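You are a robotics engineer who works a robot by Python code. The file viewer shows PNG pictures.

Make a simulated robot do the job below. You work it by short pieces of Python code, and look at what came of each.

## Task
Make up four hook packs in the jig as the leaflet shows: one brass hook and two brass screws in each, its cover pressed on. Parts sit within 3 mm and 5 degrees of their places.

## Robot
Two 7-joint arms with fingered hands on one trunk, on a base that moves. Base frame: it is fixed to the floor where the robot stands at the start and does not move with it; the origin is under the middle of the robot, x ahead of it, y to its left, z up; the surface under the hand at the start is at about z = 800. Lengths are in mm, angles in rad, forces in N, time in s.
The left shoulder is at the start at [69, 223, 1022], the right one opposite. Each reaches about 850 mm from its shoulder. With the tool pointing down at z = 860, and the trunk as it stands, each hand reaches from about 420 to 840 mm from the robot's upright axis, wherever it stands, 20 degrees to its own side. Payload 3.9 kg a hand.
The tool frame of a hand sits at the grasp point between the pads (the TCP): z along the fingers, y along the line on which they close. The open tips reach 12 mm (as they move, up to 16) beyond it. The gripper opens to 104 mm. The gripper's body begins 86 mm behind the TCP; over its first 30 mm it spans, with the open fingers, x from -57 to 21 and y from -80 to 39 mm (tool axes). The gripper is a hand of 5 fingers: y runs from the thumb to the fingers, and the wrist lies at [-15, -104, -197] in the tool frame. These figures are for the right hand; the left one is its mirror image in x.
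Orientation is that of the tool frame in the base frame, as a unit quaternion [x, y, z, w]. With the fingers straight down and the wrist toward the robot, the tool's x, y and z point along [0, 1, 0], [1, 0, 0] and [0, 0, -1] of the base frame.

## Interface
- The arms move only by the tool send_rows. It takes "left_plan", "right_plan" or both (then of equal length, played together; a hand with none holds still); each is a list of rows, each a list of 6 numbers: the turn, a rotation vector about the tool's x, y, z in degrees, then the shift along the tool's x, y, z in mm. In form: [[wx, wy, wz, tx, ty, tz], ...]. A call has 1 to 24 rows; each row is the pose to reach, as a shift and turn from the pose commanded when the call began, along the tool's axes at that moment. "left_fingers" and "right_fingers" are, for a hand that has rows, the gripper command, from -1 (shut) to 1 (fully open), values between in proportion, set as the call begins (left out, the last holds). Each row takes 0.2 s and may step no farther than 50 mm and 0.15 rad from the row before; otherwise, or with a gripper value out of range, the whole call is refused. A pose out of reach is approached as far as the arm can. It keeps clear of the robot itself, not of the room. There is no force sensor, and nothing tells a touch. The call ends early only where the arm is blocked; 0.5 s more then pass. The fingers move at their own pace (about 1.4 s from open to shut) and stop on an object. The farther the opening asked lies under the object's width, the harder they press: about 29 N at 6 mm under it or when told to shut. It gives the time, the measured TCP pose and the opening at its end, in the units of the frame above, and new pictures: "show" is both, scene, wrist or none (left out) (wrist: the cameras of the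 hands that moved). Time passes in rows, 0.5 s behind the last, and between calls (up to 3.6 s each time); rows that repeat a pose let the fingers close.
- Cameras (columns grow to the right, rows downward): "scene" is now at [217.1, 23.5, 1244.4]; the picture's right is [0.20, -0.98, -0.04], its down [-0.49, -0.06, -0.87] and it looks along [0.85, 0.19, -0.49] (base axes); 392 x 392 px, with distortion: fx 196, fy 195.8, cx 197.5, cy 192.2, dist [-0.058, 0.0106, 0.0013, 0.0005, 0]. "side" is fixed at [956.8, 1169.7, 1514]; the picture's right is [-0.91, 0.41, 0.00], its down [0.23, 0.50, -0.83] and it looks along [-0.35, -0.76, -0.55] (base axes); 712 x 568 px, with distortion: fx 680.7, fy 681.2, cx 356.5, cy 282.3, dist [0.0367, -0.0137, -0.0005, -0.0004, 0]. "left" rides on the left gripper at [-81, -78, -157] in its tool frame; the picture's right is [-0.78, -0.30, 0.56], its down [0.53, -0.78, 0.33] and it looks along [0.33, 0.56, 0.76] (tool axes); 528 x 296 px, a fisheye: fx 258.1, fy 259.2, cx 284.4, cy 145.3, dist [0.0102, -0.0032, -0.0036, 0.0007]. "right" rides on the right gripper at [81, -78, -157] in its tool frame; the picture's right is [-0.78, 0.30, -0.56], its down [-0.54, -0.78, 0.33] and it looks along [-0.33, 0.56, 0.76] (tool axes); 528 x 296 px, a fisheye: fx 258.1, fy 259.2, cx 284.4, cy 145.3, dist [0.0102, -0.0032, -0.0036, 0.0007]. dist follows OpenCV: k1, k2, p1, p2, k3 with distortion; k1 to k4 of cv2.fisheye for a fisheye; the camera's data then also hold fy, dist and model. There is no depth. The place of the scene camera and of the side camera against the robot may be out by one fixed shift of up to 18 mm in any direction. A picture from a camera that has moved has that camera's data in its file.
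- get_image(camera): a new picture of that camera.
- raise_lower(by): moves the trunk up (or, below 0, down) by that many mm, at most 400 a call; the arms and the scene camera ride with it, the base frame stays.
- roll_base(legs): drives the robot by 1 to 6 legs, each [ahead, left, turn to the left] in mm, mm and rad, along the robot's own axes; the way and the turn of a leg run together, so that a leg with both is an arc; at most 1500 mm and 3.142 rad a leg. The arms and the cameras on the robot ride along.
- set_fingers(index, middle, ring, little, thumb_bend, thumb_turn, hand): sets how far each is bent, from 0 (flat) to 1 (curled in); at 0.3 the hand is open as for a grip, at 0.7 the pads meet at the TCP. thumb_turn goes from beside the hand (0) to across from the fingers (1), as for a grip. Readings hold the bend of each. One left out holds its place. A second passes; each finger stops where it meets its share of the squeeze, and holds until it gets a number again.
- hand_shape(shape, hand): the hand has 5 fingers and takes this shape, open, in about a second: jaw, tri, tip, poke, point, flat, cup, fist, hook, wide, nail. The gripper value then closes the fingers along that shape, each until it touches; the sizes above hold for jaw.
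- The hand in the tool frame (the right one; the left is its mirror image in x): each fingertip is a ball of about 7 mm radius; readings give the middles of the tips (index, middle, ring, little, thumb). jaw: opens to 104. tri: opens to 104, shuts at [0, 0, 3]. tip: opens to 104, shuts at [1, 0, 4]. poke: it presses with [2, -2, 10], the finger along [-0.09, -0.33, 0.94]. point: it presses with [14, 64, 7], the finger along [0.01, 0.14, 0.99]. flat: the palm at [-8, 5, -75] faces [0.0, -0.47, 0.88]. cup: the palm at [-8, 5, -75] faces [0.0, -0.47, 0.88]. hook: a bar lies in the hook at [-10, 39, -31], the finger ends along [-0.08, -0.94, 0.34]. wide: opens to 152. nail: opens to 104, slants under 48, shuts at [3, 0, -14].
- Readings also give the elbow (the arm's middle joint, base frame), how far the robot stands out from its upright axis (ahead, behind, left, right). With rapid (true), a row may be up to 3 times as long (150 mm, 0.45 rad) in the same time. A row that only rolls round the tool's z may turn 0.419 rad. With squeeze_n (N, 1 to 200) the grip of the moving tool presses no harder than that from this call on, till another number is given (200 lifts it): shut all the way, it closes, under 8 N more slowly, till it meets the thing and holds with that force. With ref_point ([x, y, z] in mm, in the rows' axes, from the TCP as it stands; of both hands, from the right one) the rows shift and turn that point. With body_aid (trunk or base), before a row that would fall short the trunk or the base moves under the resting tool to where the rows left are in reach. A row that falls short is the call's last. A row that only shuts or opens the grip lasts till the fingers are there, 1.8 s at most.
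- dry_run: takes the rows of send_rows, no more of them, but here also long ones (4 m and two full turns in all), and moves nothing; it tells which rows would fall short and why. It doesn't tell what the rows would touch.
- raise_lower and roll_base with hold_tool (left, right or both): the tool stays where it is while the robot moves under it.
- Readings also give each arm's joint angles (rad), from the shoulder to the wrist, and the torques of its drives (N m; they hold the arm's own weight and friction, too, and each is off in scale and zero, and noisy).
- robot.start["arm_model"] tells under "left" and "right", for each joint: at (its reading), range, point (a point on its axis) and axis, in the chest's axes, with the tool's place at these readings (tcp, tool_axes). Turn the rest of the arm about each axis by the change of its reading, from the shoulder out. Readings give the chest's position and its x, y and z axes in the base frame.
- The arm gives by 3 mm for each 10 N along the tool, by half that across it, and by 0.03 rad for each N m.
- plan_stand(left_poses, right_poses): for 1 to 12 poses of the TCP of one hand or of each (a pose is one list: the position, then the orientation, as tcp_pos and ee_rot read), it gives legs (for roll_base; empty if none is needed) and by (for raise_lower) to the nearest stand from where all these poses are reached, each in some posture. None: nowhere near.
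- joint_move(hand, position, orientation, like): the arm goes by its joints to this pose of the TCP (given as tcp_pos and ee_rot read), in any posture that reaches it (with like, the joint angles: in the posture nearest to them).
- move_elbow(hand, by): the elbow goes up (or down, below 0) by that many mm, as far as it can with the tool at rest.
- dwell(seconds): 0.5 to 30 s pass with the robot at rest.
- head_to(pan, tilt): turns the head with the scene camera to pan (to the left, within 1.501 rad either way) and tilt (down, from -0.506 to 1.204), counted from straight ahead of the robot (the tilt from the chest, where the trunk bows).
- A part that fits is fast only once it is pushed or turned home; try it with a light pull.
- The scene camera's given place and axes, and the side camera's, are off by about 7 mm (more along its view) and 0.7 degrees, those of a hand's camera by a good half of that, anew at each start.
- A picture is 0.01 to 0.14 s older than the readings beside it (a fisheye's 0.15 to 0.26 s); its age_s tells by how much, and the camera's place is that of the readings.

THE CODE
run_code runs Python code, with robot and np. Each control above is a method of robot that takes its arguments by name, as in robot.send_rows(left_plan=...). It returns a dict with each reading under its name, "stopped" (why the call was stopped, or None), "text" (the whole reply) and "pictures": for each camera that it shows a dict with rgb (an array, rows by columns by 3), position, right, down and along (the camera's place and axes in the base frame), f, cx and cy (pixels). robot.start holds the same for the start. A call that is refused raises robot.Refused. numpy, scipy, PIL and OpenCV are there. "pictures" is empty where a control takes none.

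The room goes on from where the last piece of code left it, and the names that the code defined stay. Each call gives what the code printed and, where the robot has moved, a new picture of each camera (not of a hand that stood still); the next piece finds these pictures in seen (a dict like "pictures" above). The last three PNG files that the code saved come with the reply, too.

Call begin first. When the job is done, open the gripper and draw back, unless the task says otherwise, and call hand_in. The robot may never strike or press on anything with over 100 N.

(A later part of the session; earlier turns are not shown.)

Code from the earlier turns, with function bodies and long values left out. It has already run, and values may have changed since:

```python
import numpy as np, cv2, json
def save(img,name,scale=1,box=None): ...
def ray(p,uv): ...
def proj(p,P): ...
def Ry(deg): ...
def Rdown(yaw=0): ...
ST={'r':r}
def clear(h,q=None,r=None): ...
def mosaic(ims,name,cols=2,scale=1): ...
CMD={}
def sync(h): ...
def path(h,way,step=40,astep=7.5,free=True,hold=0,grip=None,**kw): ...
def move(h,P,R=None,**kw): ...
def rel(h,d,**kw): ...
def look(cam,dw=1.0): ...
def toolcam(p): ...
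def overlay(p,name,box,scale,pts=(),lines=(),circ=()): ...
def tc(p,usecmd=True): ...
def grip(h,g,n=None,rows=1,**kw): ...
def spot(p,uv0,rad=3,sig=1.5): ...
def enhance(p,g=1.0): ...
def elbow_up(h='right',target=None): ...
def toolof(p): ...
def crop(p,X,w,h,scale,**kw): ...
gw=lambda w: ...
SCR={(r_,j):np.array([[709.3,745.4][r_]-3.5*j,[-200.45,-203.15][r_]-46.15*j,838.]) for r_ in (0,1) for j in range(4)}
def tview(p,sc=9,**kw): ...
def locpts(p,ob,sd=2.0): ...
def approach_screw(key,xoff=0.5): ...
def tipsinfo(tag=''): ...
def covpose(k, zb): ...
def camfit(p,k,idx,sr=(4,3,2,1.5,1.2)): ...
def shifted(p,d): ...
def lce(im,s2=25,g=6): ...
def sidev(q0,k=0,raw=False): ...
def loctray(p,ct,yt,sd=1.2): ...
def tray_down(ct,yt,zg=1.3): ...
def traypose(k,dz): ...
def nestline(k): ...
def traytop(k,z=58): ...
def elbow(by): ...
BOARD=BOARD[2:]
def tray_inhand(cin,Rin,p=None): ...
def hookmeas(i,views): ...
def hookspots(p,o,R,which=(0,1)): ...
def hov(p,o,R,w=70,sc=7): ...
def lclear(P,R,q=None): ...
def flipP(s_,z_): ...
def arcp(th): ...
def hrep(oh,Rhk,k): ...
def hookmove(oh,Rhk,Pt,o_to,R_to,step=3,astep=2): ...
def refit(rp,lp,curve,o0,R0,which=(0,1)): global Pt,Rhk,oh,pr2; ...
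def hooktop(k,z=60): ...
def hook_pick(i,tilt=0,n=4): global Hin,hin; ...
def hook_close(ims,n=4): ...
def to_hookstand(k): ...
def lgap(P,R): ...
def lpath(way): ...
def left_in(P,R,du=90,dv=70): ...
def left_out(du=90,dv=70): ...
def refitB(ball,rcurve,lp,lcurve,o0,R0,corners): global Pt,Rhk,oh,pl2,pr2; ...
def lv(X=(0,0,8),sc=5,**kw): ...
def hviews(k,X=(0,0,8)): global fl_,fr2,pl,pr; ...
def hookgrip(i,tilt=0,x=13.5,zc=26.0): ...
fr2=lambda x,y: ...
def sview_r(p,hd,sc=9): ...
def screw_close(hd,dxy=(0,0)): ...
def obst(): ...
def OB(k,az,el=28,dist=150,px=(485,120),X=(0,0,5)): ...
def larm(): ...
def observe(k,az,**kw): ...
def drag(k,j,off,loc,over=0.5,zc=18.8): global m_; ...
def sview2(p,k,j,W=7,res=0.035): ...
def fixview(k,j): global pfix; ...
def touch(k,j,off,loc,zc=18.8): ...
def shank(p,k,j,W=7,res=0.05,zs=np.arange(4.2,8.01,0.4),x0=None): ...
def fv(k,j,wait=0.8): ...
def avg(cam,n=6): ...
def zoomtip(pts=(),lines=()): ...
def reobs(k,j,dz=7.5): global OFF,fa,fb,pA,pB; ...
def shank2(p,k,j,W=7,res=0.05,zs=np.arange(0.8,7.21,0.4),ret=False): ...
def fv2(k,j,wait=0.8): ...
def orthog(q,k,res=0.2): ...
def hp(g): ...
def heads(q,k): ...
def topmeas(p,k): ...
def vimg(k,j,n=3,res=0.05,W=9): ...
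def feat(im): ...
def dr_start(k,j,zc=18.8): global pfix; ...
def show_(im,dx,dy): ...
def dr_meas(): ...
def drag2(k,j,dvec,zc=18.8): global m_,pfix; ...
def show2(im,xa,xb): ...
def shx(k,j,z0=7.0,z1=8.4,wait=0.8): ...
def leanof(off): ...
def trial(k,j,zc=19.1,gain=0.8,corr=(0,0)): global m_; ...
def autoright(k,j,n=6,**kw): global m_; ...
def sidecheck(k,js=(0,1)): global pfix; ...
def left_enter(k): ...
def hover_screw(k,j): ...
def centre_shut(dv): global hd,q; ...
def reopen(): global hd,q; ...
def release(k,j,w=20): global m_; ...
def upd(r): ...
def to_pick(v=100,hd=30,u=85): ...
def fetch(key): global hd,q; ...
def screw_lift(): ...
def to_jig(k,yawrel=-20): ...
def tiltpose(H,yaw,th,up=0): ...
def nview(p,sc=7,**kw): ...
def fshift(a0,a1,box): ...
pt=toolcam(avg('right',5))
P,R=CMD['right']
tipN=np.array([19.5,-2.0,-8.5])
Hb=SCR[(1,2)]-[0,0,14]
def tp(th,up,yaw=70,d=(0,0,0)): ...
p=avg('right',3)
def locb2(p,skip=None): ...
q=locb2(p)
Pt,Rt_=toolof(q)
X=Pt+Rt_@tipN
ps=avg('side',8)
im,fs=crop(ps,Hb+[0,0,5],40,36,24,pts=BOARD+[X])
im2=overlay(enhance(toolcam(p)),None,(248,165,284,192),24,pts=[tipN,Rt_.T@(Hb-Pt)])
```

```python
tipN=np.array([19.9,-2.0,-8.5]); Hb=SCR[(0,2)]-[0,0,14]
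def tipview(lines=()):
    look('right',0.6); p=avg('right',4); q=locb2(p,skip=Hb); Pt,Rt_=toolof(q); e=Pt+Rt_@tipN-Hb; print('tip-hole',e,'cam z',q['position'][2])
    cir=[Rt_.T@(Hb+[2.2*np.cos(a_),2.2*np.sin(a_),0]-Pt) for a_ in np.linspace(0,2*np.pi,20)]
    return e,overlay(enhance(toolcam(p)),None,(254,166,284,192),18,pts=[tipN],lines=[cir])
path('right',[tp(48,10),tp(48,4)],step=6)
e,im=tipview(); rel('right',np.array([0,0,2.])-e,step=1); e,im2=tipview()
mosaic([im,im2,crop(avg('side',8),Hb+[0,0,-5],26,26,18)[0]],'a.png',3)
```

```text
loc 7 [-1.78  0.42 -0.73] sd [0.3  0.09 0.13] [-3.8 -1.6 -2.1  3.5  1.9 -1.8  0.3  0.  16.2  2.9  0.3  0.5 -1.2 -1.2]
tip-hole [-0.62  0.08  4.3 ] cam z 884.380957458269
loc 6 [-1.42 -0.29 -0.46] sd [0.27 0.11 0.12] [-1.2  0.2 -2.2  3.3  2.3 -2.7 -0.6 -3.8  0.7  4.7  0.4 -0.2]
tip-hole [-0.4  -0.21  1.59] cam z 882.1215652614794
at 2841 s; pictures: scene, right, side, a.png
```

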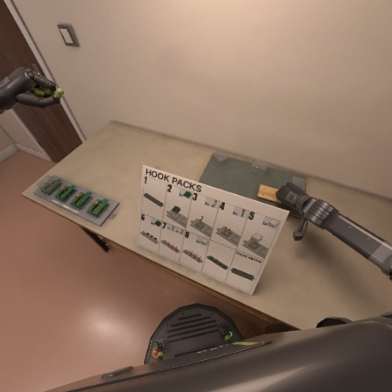

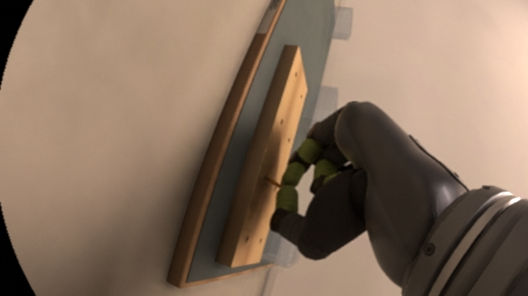

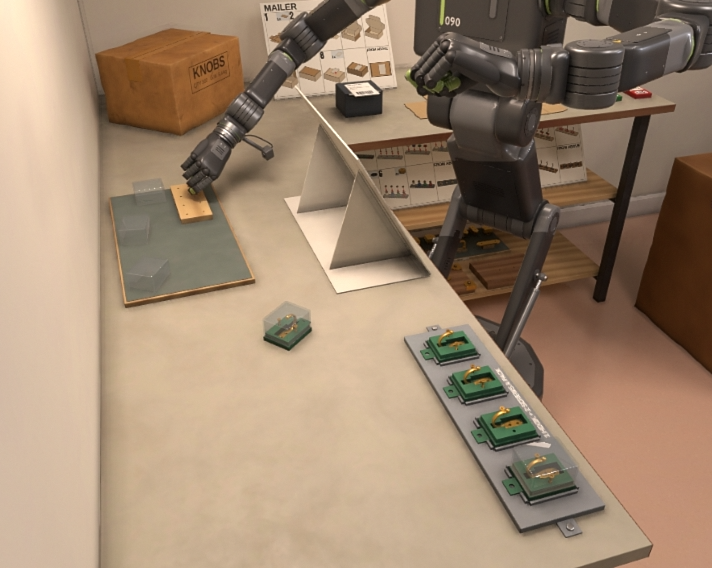

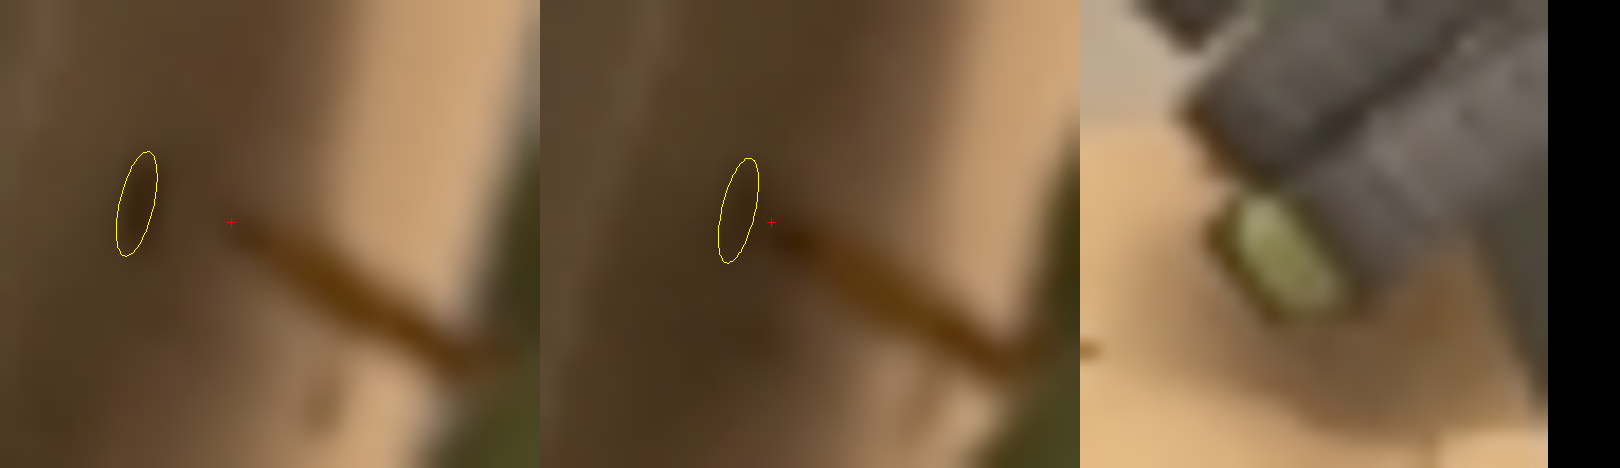

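```python
rel('right',np.array([0.1,0,-1.5])-e,step=0.6); e,im3=tipview(); tipsinfo('')
mosaic([np.clip(np.asarray(i_)*1.7,0,255).astype(np.uint8) for i_ in (im2,im3)],'a.png',2)
```

```text
loc 7 [-2.33 -0.36 -1.21] sd [0.28 0.1  0.1 ] [-4.6 -1.   1.5  0.3 -0.3  2.8  0.2 -2.1 -5.4 21.8  1.6  0.4  0.2 -3. ]
tip-hole [-0.57 -0.23 -1.44] cam z 878.7417296804099
 2842.9 w 0.3 idx [  3.5   3.4 -13.8] th [  2.1  -9.5 -14.6] d 13.0
at 2843 s; pictures: scene, right, side, a.png
```

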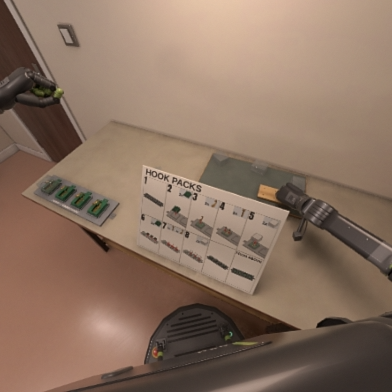

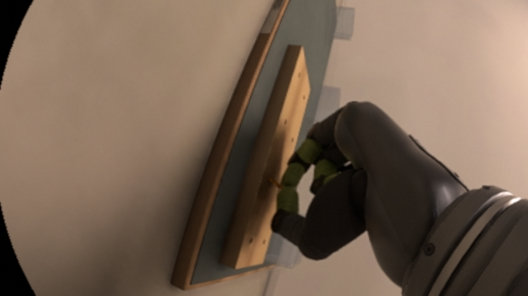

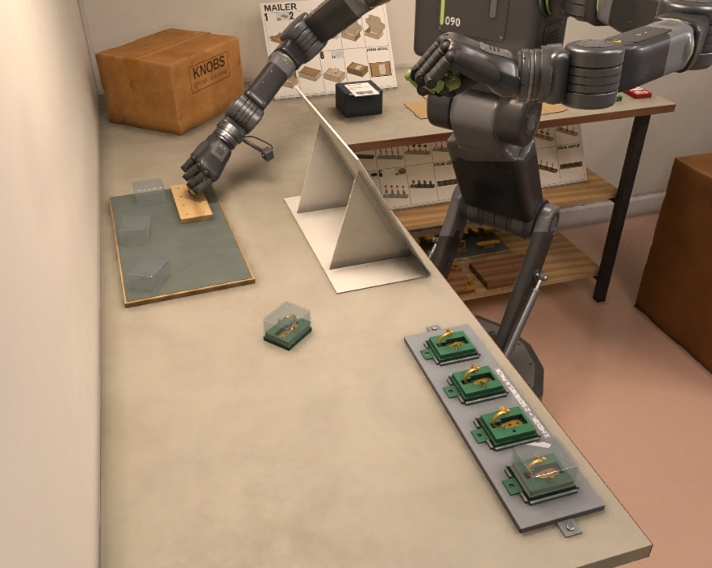

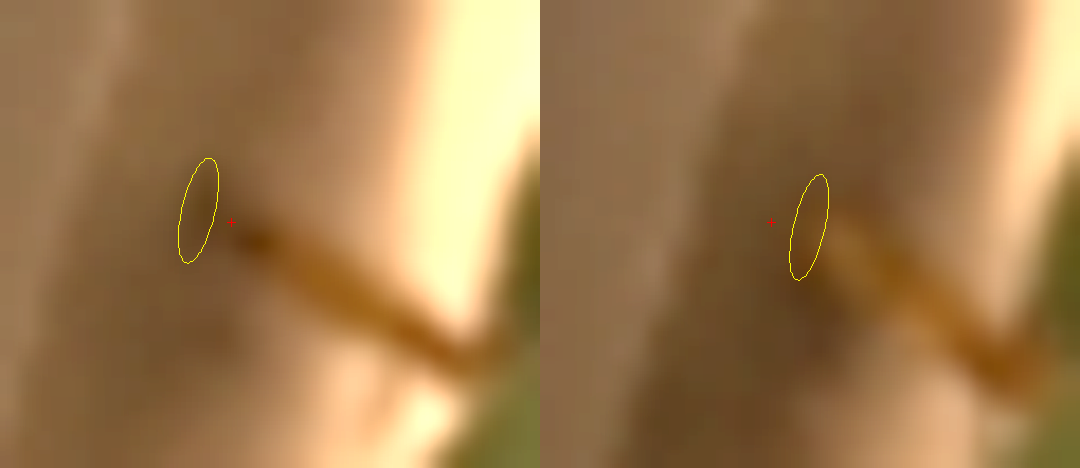

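```python
def raw(n=6,g=2.0,box=(254,166,290,196),sc=14):
    p=avg('right',n); x0,y0,x1,y1=box; im=cv2.resize(p['rgb'][y0:y1,x0:x1].astype(np.float32),None,fx=sc,fy=sc,interpolation=cv2.INTER_CUBIC)
    return np.clip(255*(np.clip(im,0,255)/255*g)**0.8,0,255).astype(np.uint8)
ims=[raw()]
for dz in (2,4):
    rel('right',[0,0,dz],step=1); look('right',0.6); ims.append(raw())
mosaic(ims,'a.png',3); tipsinfo('')
```

```text
2846.1 w 0.3 idx [  5.6   4.2 -13.9] th [  2.1  -9.5 -14.6] d 14.2
at 2846 s; pictures: scene, right, side, a.png
```

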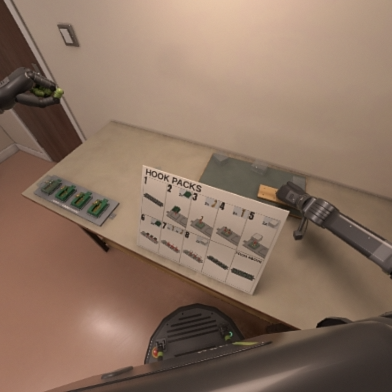

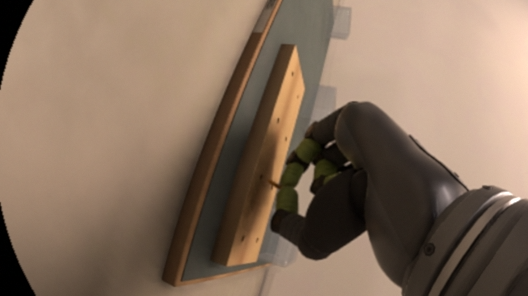

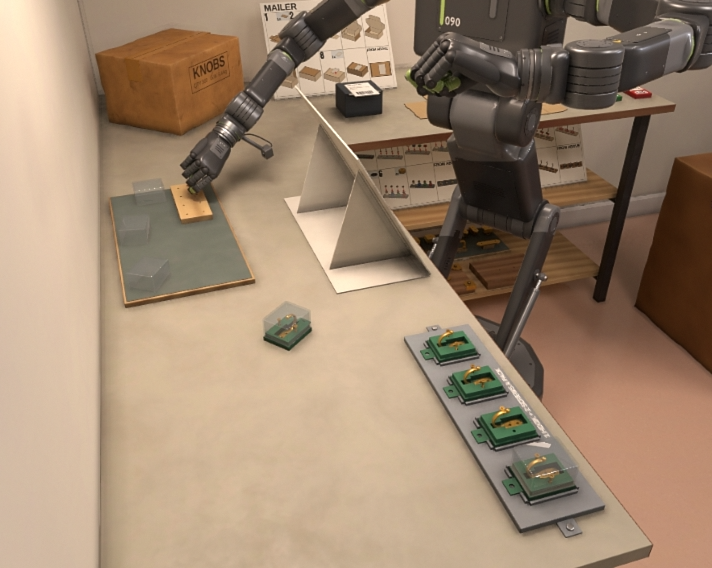

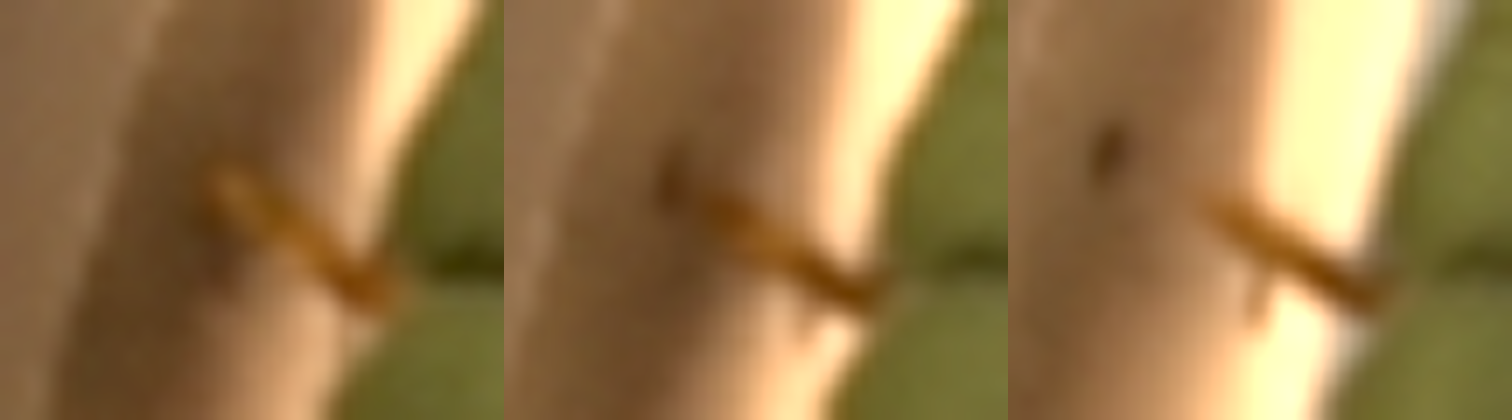

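```python
path('right',[tp(54,8,d=(1.5,0.2,0.7)),tp(60,7,d=(1.5,0.2,0.7))],step=4,astep=2); look('right',0.7); tipsinfo('')
p=avg('right',5); print('cam z',tc(p)['position'][2],clear('right'))
ps=avg('side',12); im,fs=crop(ps,Hb+[0,0,-8],24,24,30)
save(overlay(enhance(tc(p)),None,(220,110,330,250),6,pts=BOARD),'b.png'); mosaic([im,raw()],'a.png',2)
```

```text
2848.5 w 0.3 idx [  3.7   3.9 -14.3] th [  2.1  -9.5 -14.6] d 13.5
cam z 854.9112646925577 [302. 163. 164.]
at 2849 s; pictures: scene, right, side, b.png, a.png
```

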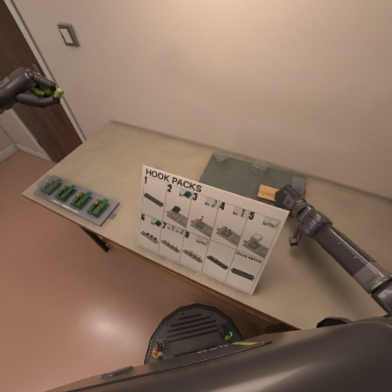

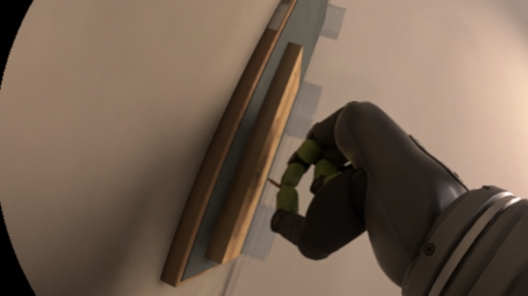

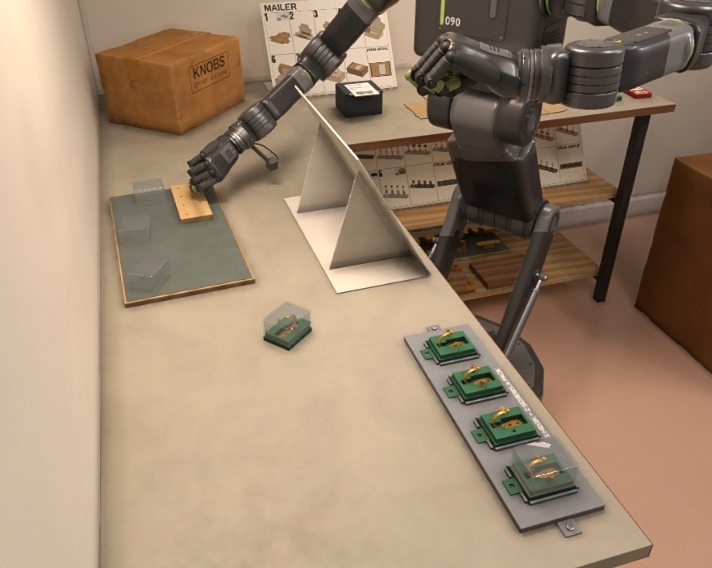

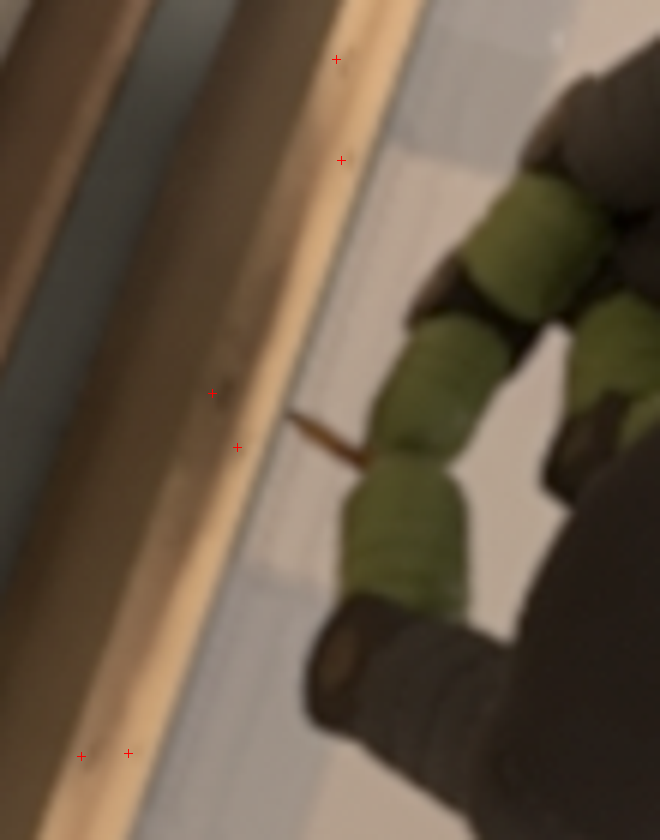

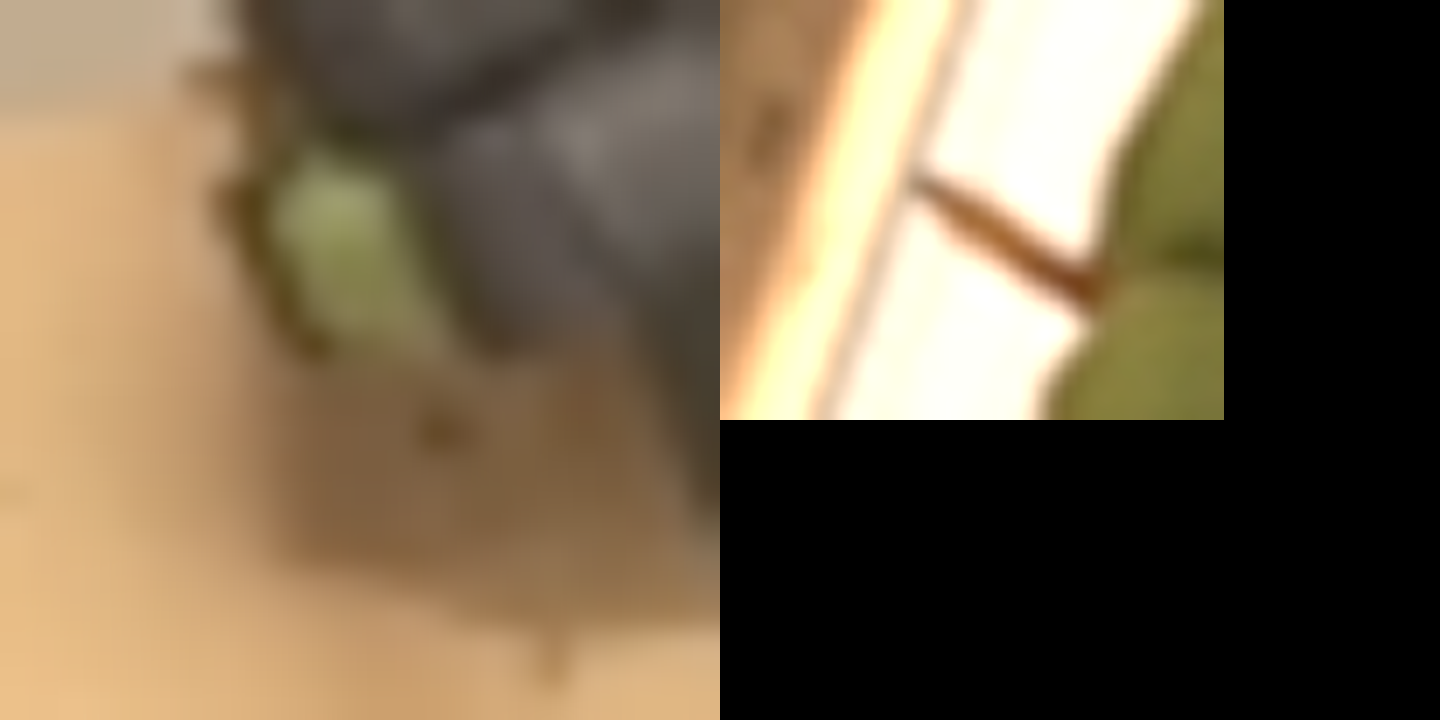

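```python
vd=(Hb-tc(p)['position'])*[1,1,0]; vd/=np.linalg.norm(vd); print(vd)
def raw2(): look('right',0.6); return raw(5,1.5,(252,164,286,192),12)
ims=[raw2()]
rel('right',-vd*2.5+[0,0,-5.5],step=1); ims.append(raw2())
rel('right',[0,0,-2.5],step=0.6); ims.append(raw2())
rel('right',[-0.8,0.3,-1.7],step=0.5); ims.append(raw2())
mosaic(ims,'a.png',4); tipsinfo('')
```

```text
[ 1.   0.1 -0. ]
 2854.8 w 0.3 idx [  3.7   3.9 -14.3] th [  2.1  -9.5 -14.6] d 13.5
at 2855 s; pictures: scene, right, side, a.png
```

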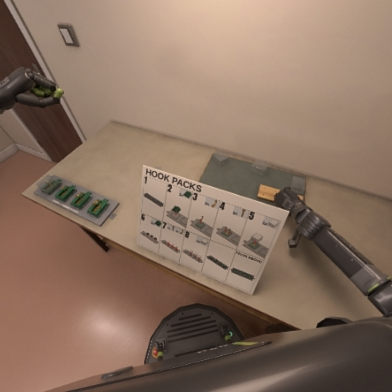

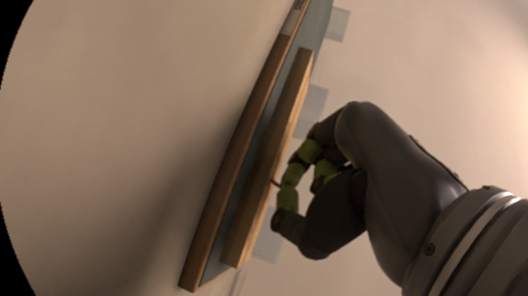

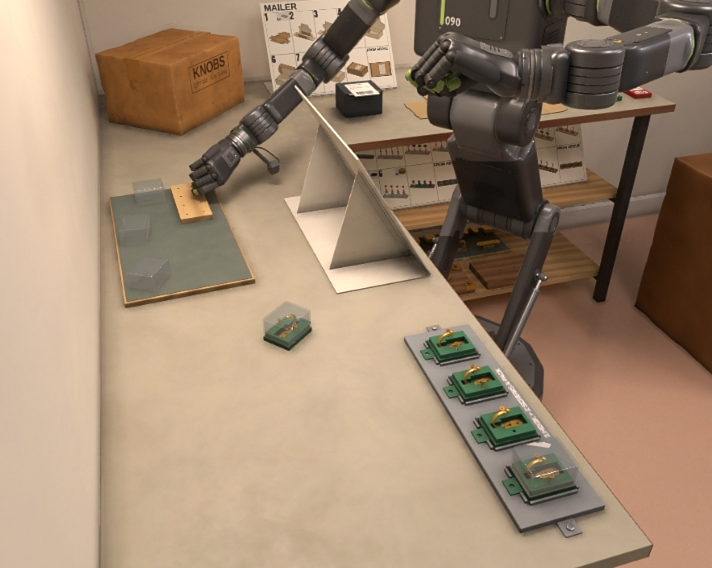

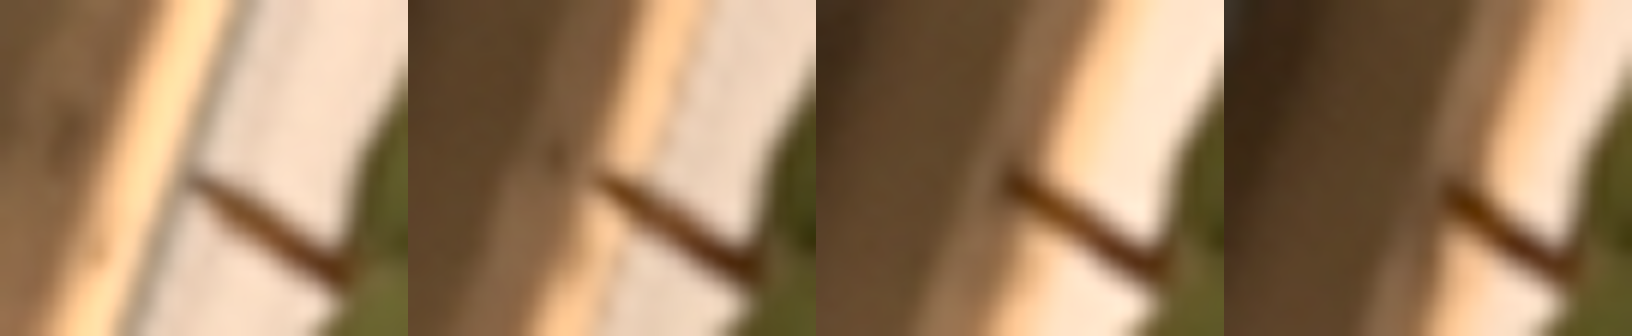

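```python
a160=np.array([np.cos(np.radians(160)),np.sin(np.radians(160)),0]); a70=np.array([np.cos(np.radians(70)),np.sin(np.radians(70)),0]); ims=[]
for d_ in (a70*0.5+a160*1.0+[0,0,-1.5],a160*1.5+[0,0,-1.3],a160*1.5+[0,0,-0.8]):
    rel('right',d_,step=0.4); ims.append(raw2()); tipsinfo('')
mosaic(ims+[crop(avg('side',8),Hb+[0,0,-8],22,20,17)[0]],'a.png',4); print(tc(look('right',0))['position'])
```

```text
2856.6 w 0.3 idx [  3.7   3.9 -14.3] th [  2.1  -9.5 -14.6] d 13.5
 2858.3 w 0.3 idx [  3.7   3.9 -14.3] th [  2.1  -9.5 -14.6] d 13.5
 2860.0 w 0.3 idx [  4.3   5.5 -14.2] th [  2.1  -7.6 -15. ] d 13.3
[ 510.65 -310.06  841.32]
at 2860 s; pictures: scene, right, side, a.png
```

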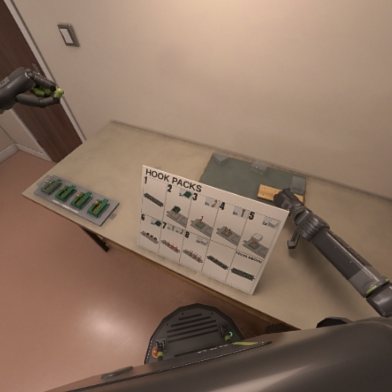

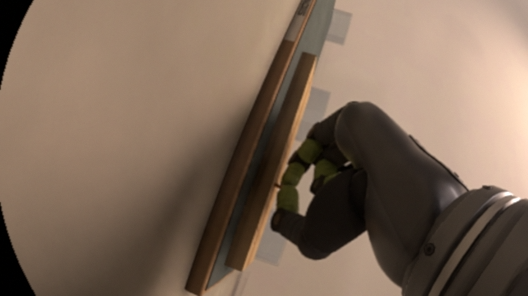

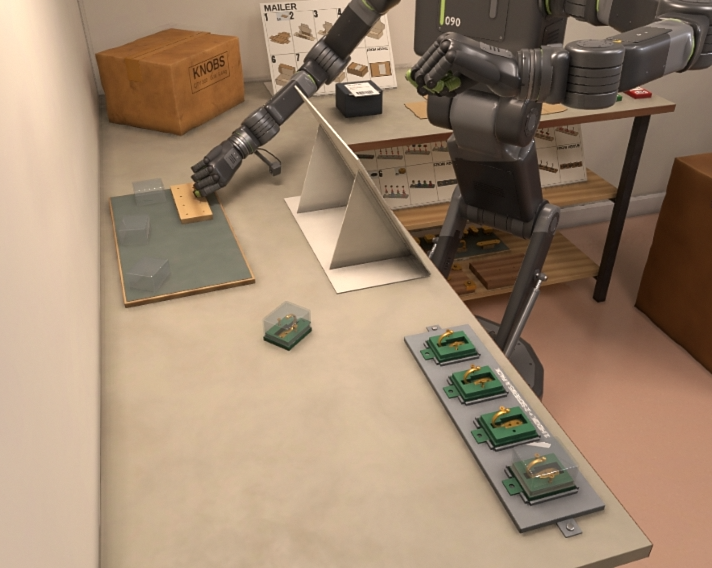

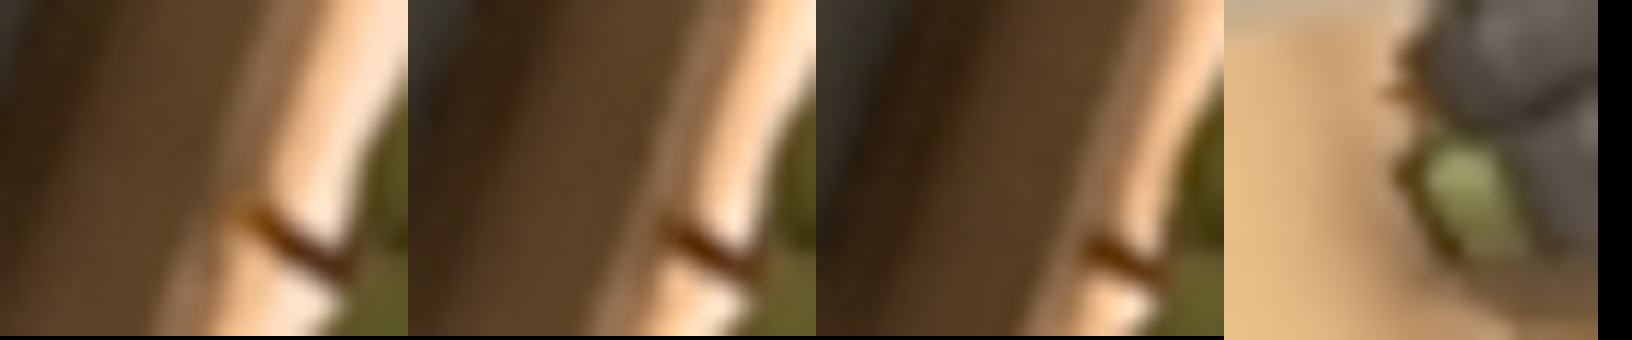

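```python
rel('right',a160*1.0+[0,0,-1.0],step=0.4); ims=[raw2()]
grip('right',gw(20),n=5); look('right',0.8); ims.append(nview(avg('right',4),4))
R=CMD['right'][1]; rel('right',R@np.array([0,0,-22.])+[0,0,6],step=4); look('right',0.8); ims.append(overlay(enhance(avg('right',4)),None,(225,145,315,240),4))
mosaic(ims+[crop(avg('side',8),Hb+[0,0,-8],22,20,17)[0]],'a.png',4)
```

```text
at 2867 s; pictures: scene, right, side, a.png
```

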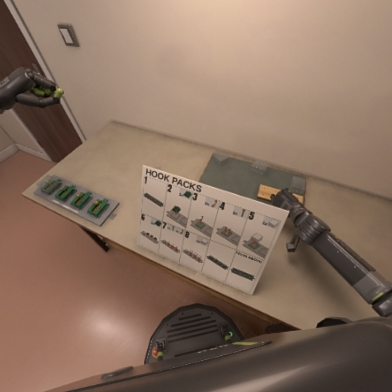

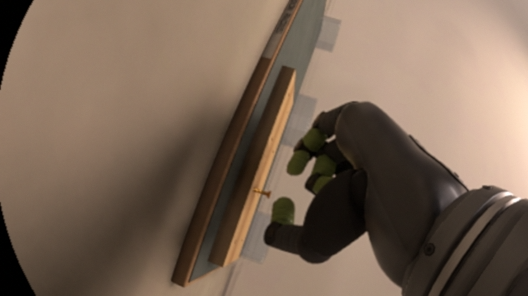

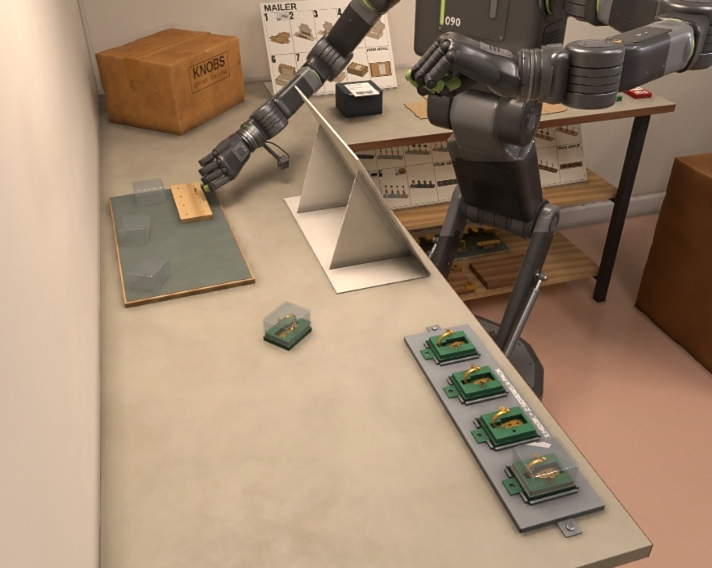

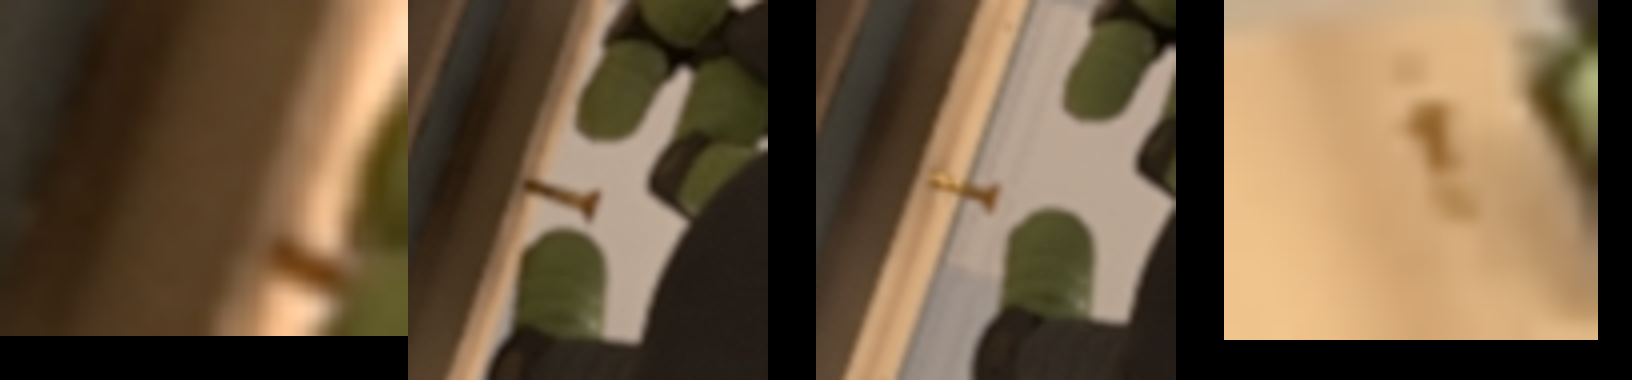

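```python
key=(0,2); BOARD[:]=[b_ for b_ in BOARD if np.linalg.norm(b_-Hb)>3]
P,R=CMD['right']
path('right',[(P+[0,0,50],R),(np.array([715,-285,950.]),Rdown(70)@Ry(-25)),(np.array([725,-280,1000.]),Rdown(50))],step=25,astep=6); print(clear('right'),ST['r']['right_joint angles'])
upd(robot.hand_shape(shape='tip',hand='right')); sync('right'); grip('right',gw(15),n=3)
move('right',[730,-275,1030],Rdown(-5),astep=6); elbow_up(); print(clear('right'),ST['r']['right_joint angles'])
q=approach_screw(key); Pt,Rt_=toolof(q); hd=Rt_.T@(SCR[key]-Pt); print(hd,clear('right')); save(sview_r(avg('right',3),hd,12),'a.png')
```

```text
[302. 275. 262.] [0.534, 1.204, -0.433, 1.52, 1.435, -1.056, -0.309]
[309. 243. 237.] [1.047, 1.269, -1.063, 1.772, 0.848, -1.295, 1.119]
loc 4 [-0.27  0.53 -0.43] sd [0.23 0.09 0.45] [ 0.4 -0.1  0.1 -0.5 -0.   0.5 -0.5  0.1]
loc 4 [-0.54  0.11 -0.82] sd [0.23 0.08 0.4 ] [ 0.3  0.1  0.5 -0.2 -0.2 -0.3 -0.6  0.5]
err [-0.42 -0.96  0.37]
loc 4 [-1.09 -0.05 -0.45] sd [0.21 0.08 0.38] [-0.  -0.2  0.4 -0.1  0.3  0.5 -0.7  0. ]
err [-0.81 -0.19  0.11]
loc 4 [-0.45 -0.15  0.04] sd [0.21 0.08 0.37] [ 0.1 -0.3 -0.1 -0.2  0.2  0.7 -0.3  0. ]
err [0.9  0.1  0.45]
loc 4 [-1.46  0.04  0.09] sd [0.22 0.09 0.38] [-0.2 -1.3  0.6 -0.2  0.1  1.2 -0.4  0.4]
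err [-0.29  0.18 -0.18]
[ 0.34  0.6  -0.68] [291. 158. 160.]
at 2886 s; pictures: scene, right, side, a.png
```

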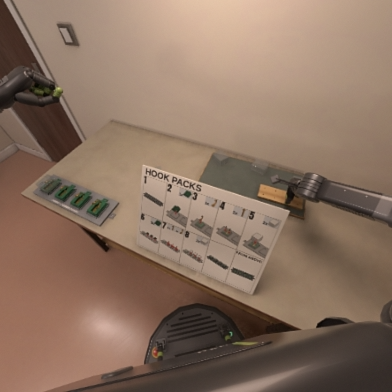

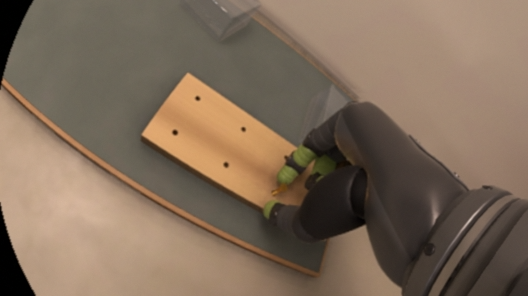

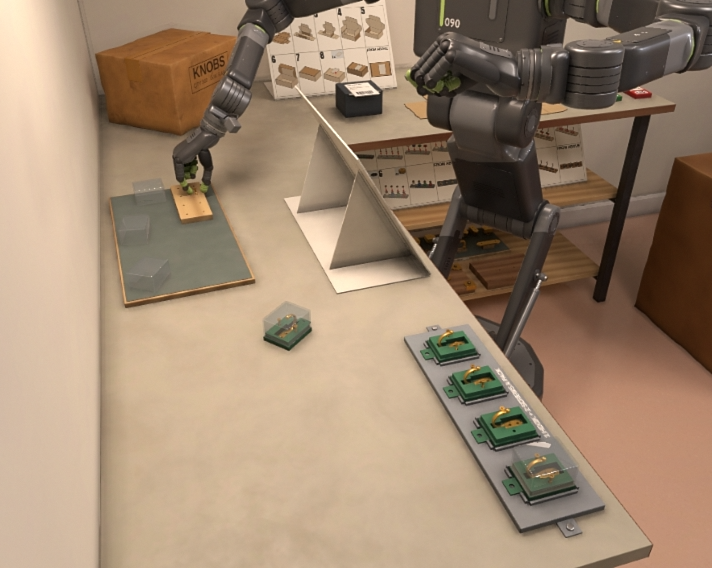

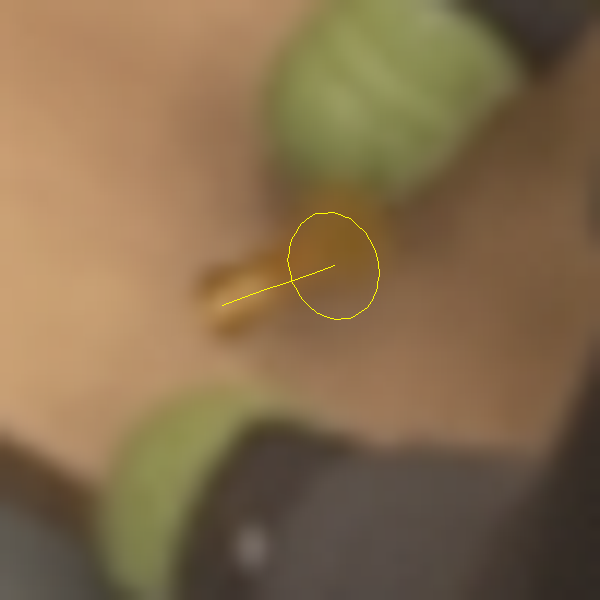

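```python
centre_shut([-0.3,2.6,-0.4])
```

```text
loc 4 [-0.94 -0.51  0.06] sd [0.21 0.08 0.39] [ 0.1 -0.5  0.3 -0.5 -0.   1.1 -0.5  0.3]
[ 1.63 -2.11 -0.67] [ 0.99 -0.11 -0.39]
loc 4 [-0.66 -0.15  0.21] sd [0.23 0.08 0.42] [ 0.2 -0.6  0.4 -0.6 -0.4  0.5 -0.2  0.8]
[-0.15 -2.09 -0.13] [-0.79 -0.09  0.15]
loc 4 [-0.57  0.06  0.36] sd [0.22 0.09 0.4 ] [ 0.  -1.   0.5 -0.5 -0.2  1.2 -0.3  0.6]
[-0.08 -2.14 -0.02] [-0.72 -0.14  0.26]
shut 2893.4 w 0.2 idx [1.9 6.7 5.1] th [ 0.3 -7.6  3.6] d 14.5
at 2893 s; pictures: scene, right, side, a.png
```

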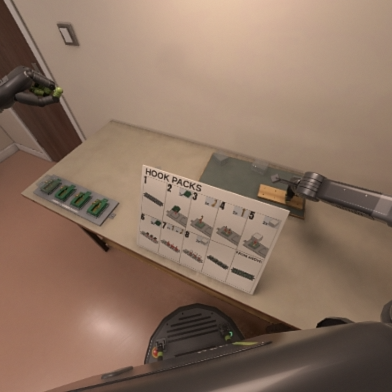

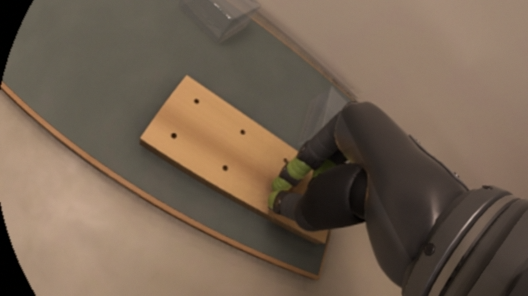

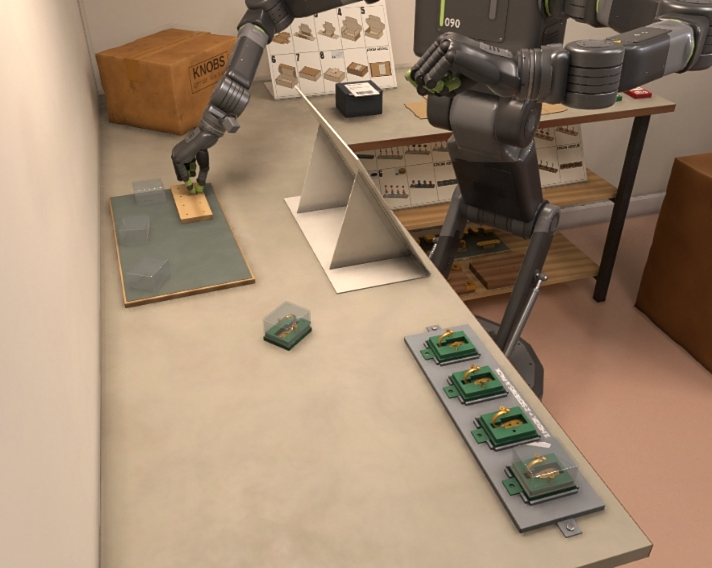

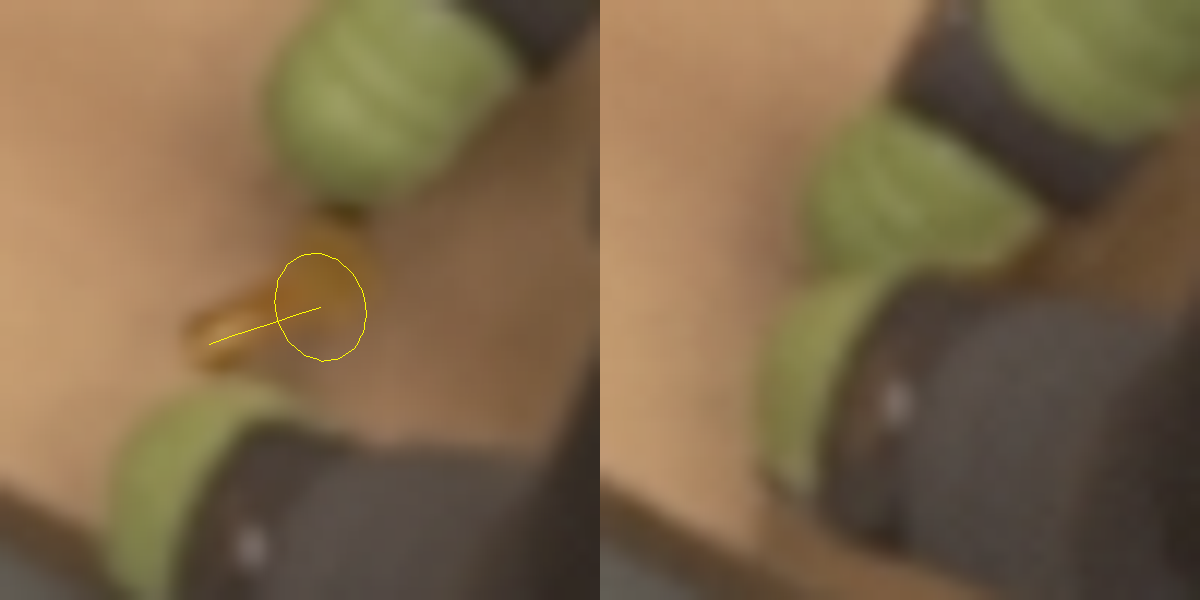

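```python
reopen()
```

```text
loc 4 [-0.6   0.06  0.33] sd [0.22 0.08 0.4 ] [ 0.  -0.9  0.5 -0.5 -0.2  1.1 -0.2  0.6]
[-0.08 -2.12 -0.01]
at 2896 s; pictures: scene, right, side, a.png
```

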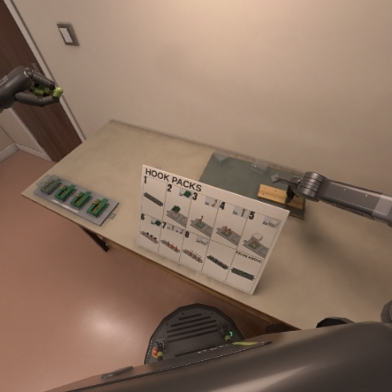

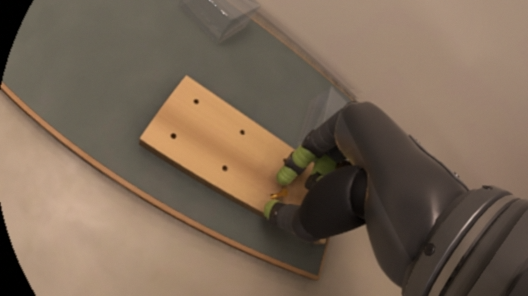

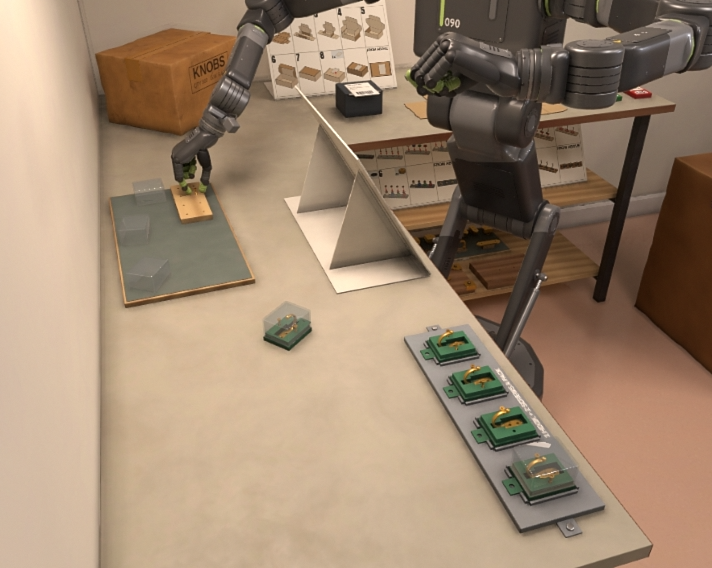

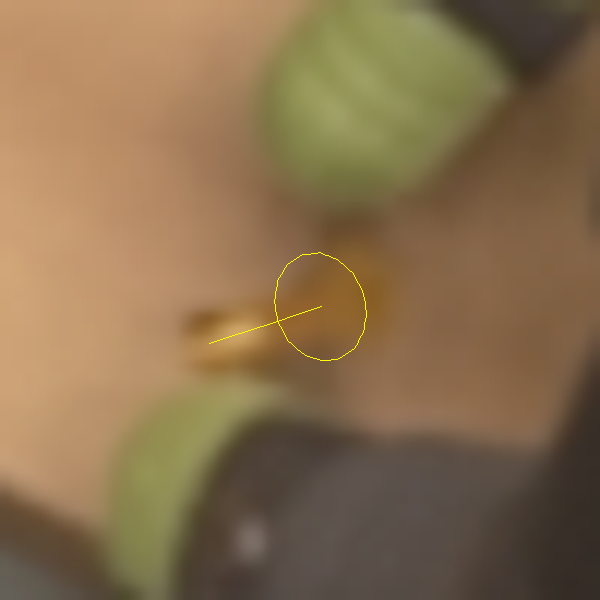

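```python
centre_shut([-2.55,0.3,0.0])
```

```text
loc 4 [-0.75  0.28 -0.02] sd [0.21 0.08 0.39] [ 0.2 -0.4  0.2 -0.6 -0.   1.2 -0.4  0.2]
[ 2.95 -2.29  0.1 ] [0.48 0.13 0.11]
loc 4 [-0.75  0.16 -0.02] sd [0.21 0.08 0.38] [ 0.  -0.5  0.5 -0.4 -0.   1.  -0.5  0.3]
[ 2.83 -2.3   0.05] [0.36 0.12 0.07]
loc 4 [-0.84  0.05  0.07] sd [0.21 0.08 0.38] [ 0.1 -0.5  0.3 -0.5 -0.   1.1 -0.4  0.2]
[ 2.89 -2.29  0.13] [0.42 0.13 0.14]
shut 2901.7 w 0.0 idx [2.3 5.7 3.9] th [-0.3 -8.7  3.4] d 14.6
at 2902 s; pictures: scene, right, side, a.png
```

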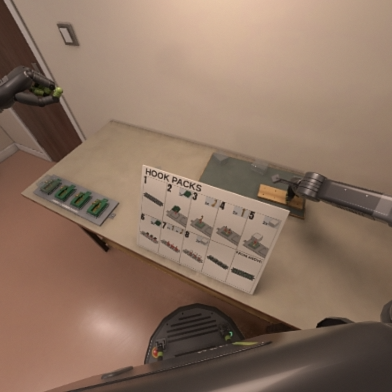

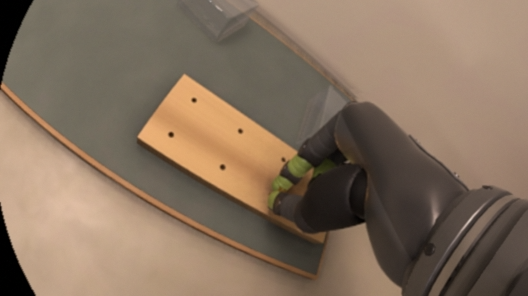

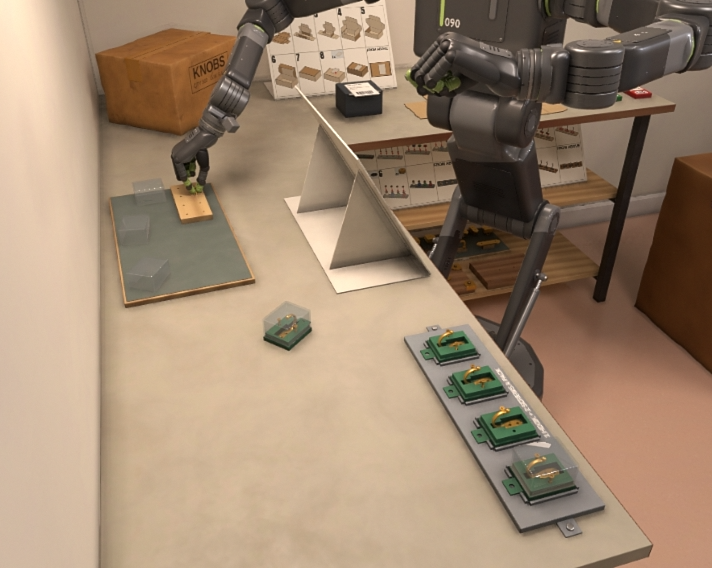

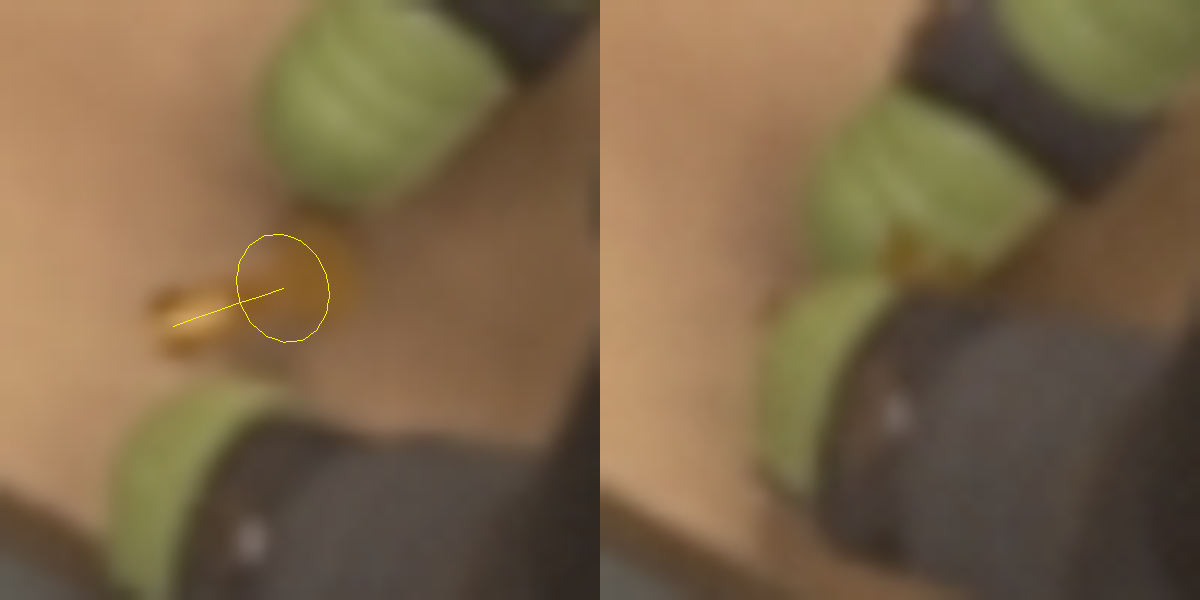

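```python
ims=[]
for dz,st_ in ((6,1),(8,1),(20,3)):
    rel('right',[0,0,dz],step=st_); look('right',1.5); ims.append(tview(avg('right',3),8)); tipsinfo('+%d'%dz)
mosaic(ims+[crop(avg('side',4),CMD['right'][0]-[0,0,14],20,22,18)[0]],'a.png',4); BOARD.append(SCR[key]-[0,0,14])
```

```text
+6 2904.6 w 0.0 idx [2.3 5.7 3.9] th [-0.3 -8.7  3.4] d 14.6
+8 2908.1 w 0.0 idx [2.3 5.7 3.9] th [ 0.1 -7.7  3.9] d 13.6
+20 2911.3 w 0.0 idx [2.3 5.7 3.9] th [ 0.1 -7.7  3.9] d 13.6
at 2911 s; pictures: scene, right, side, a.png
```

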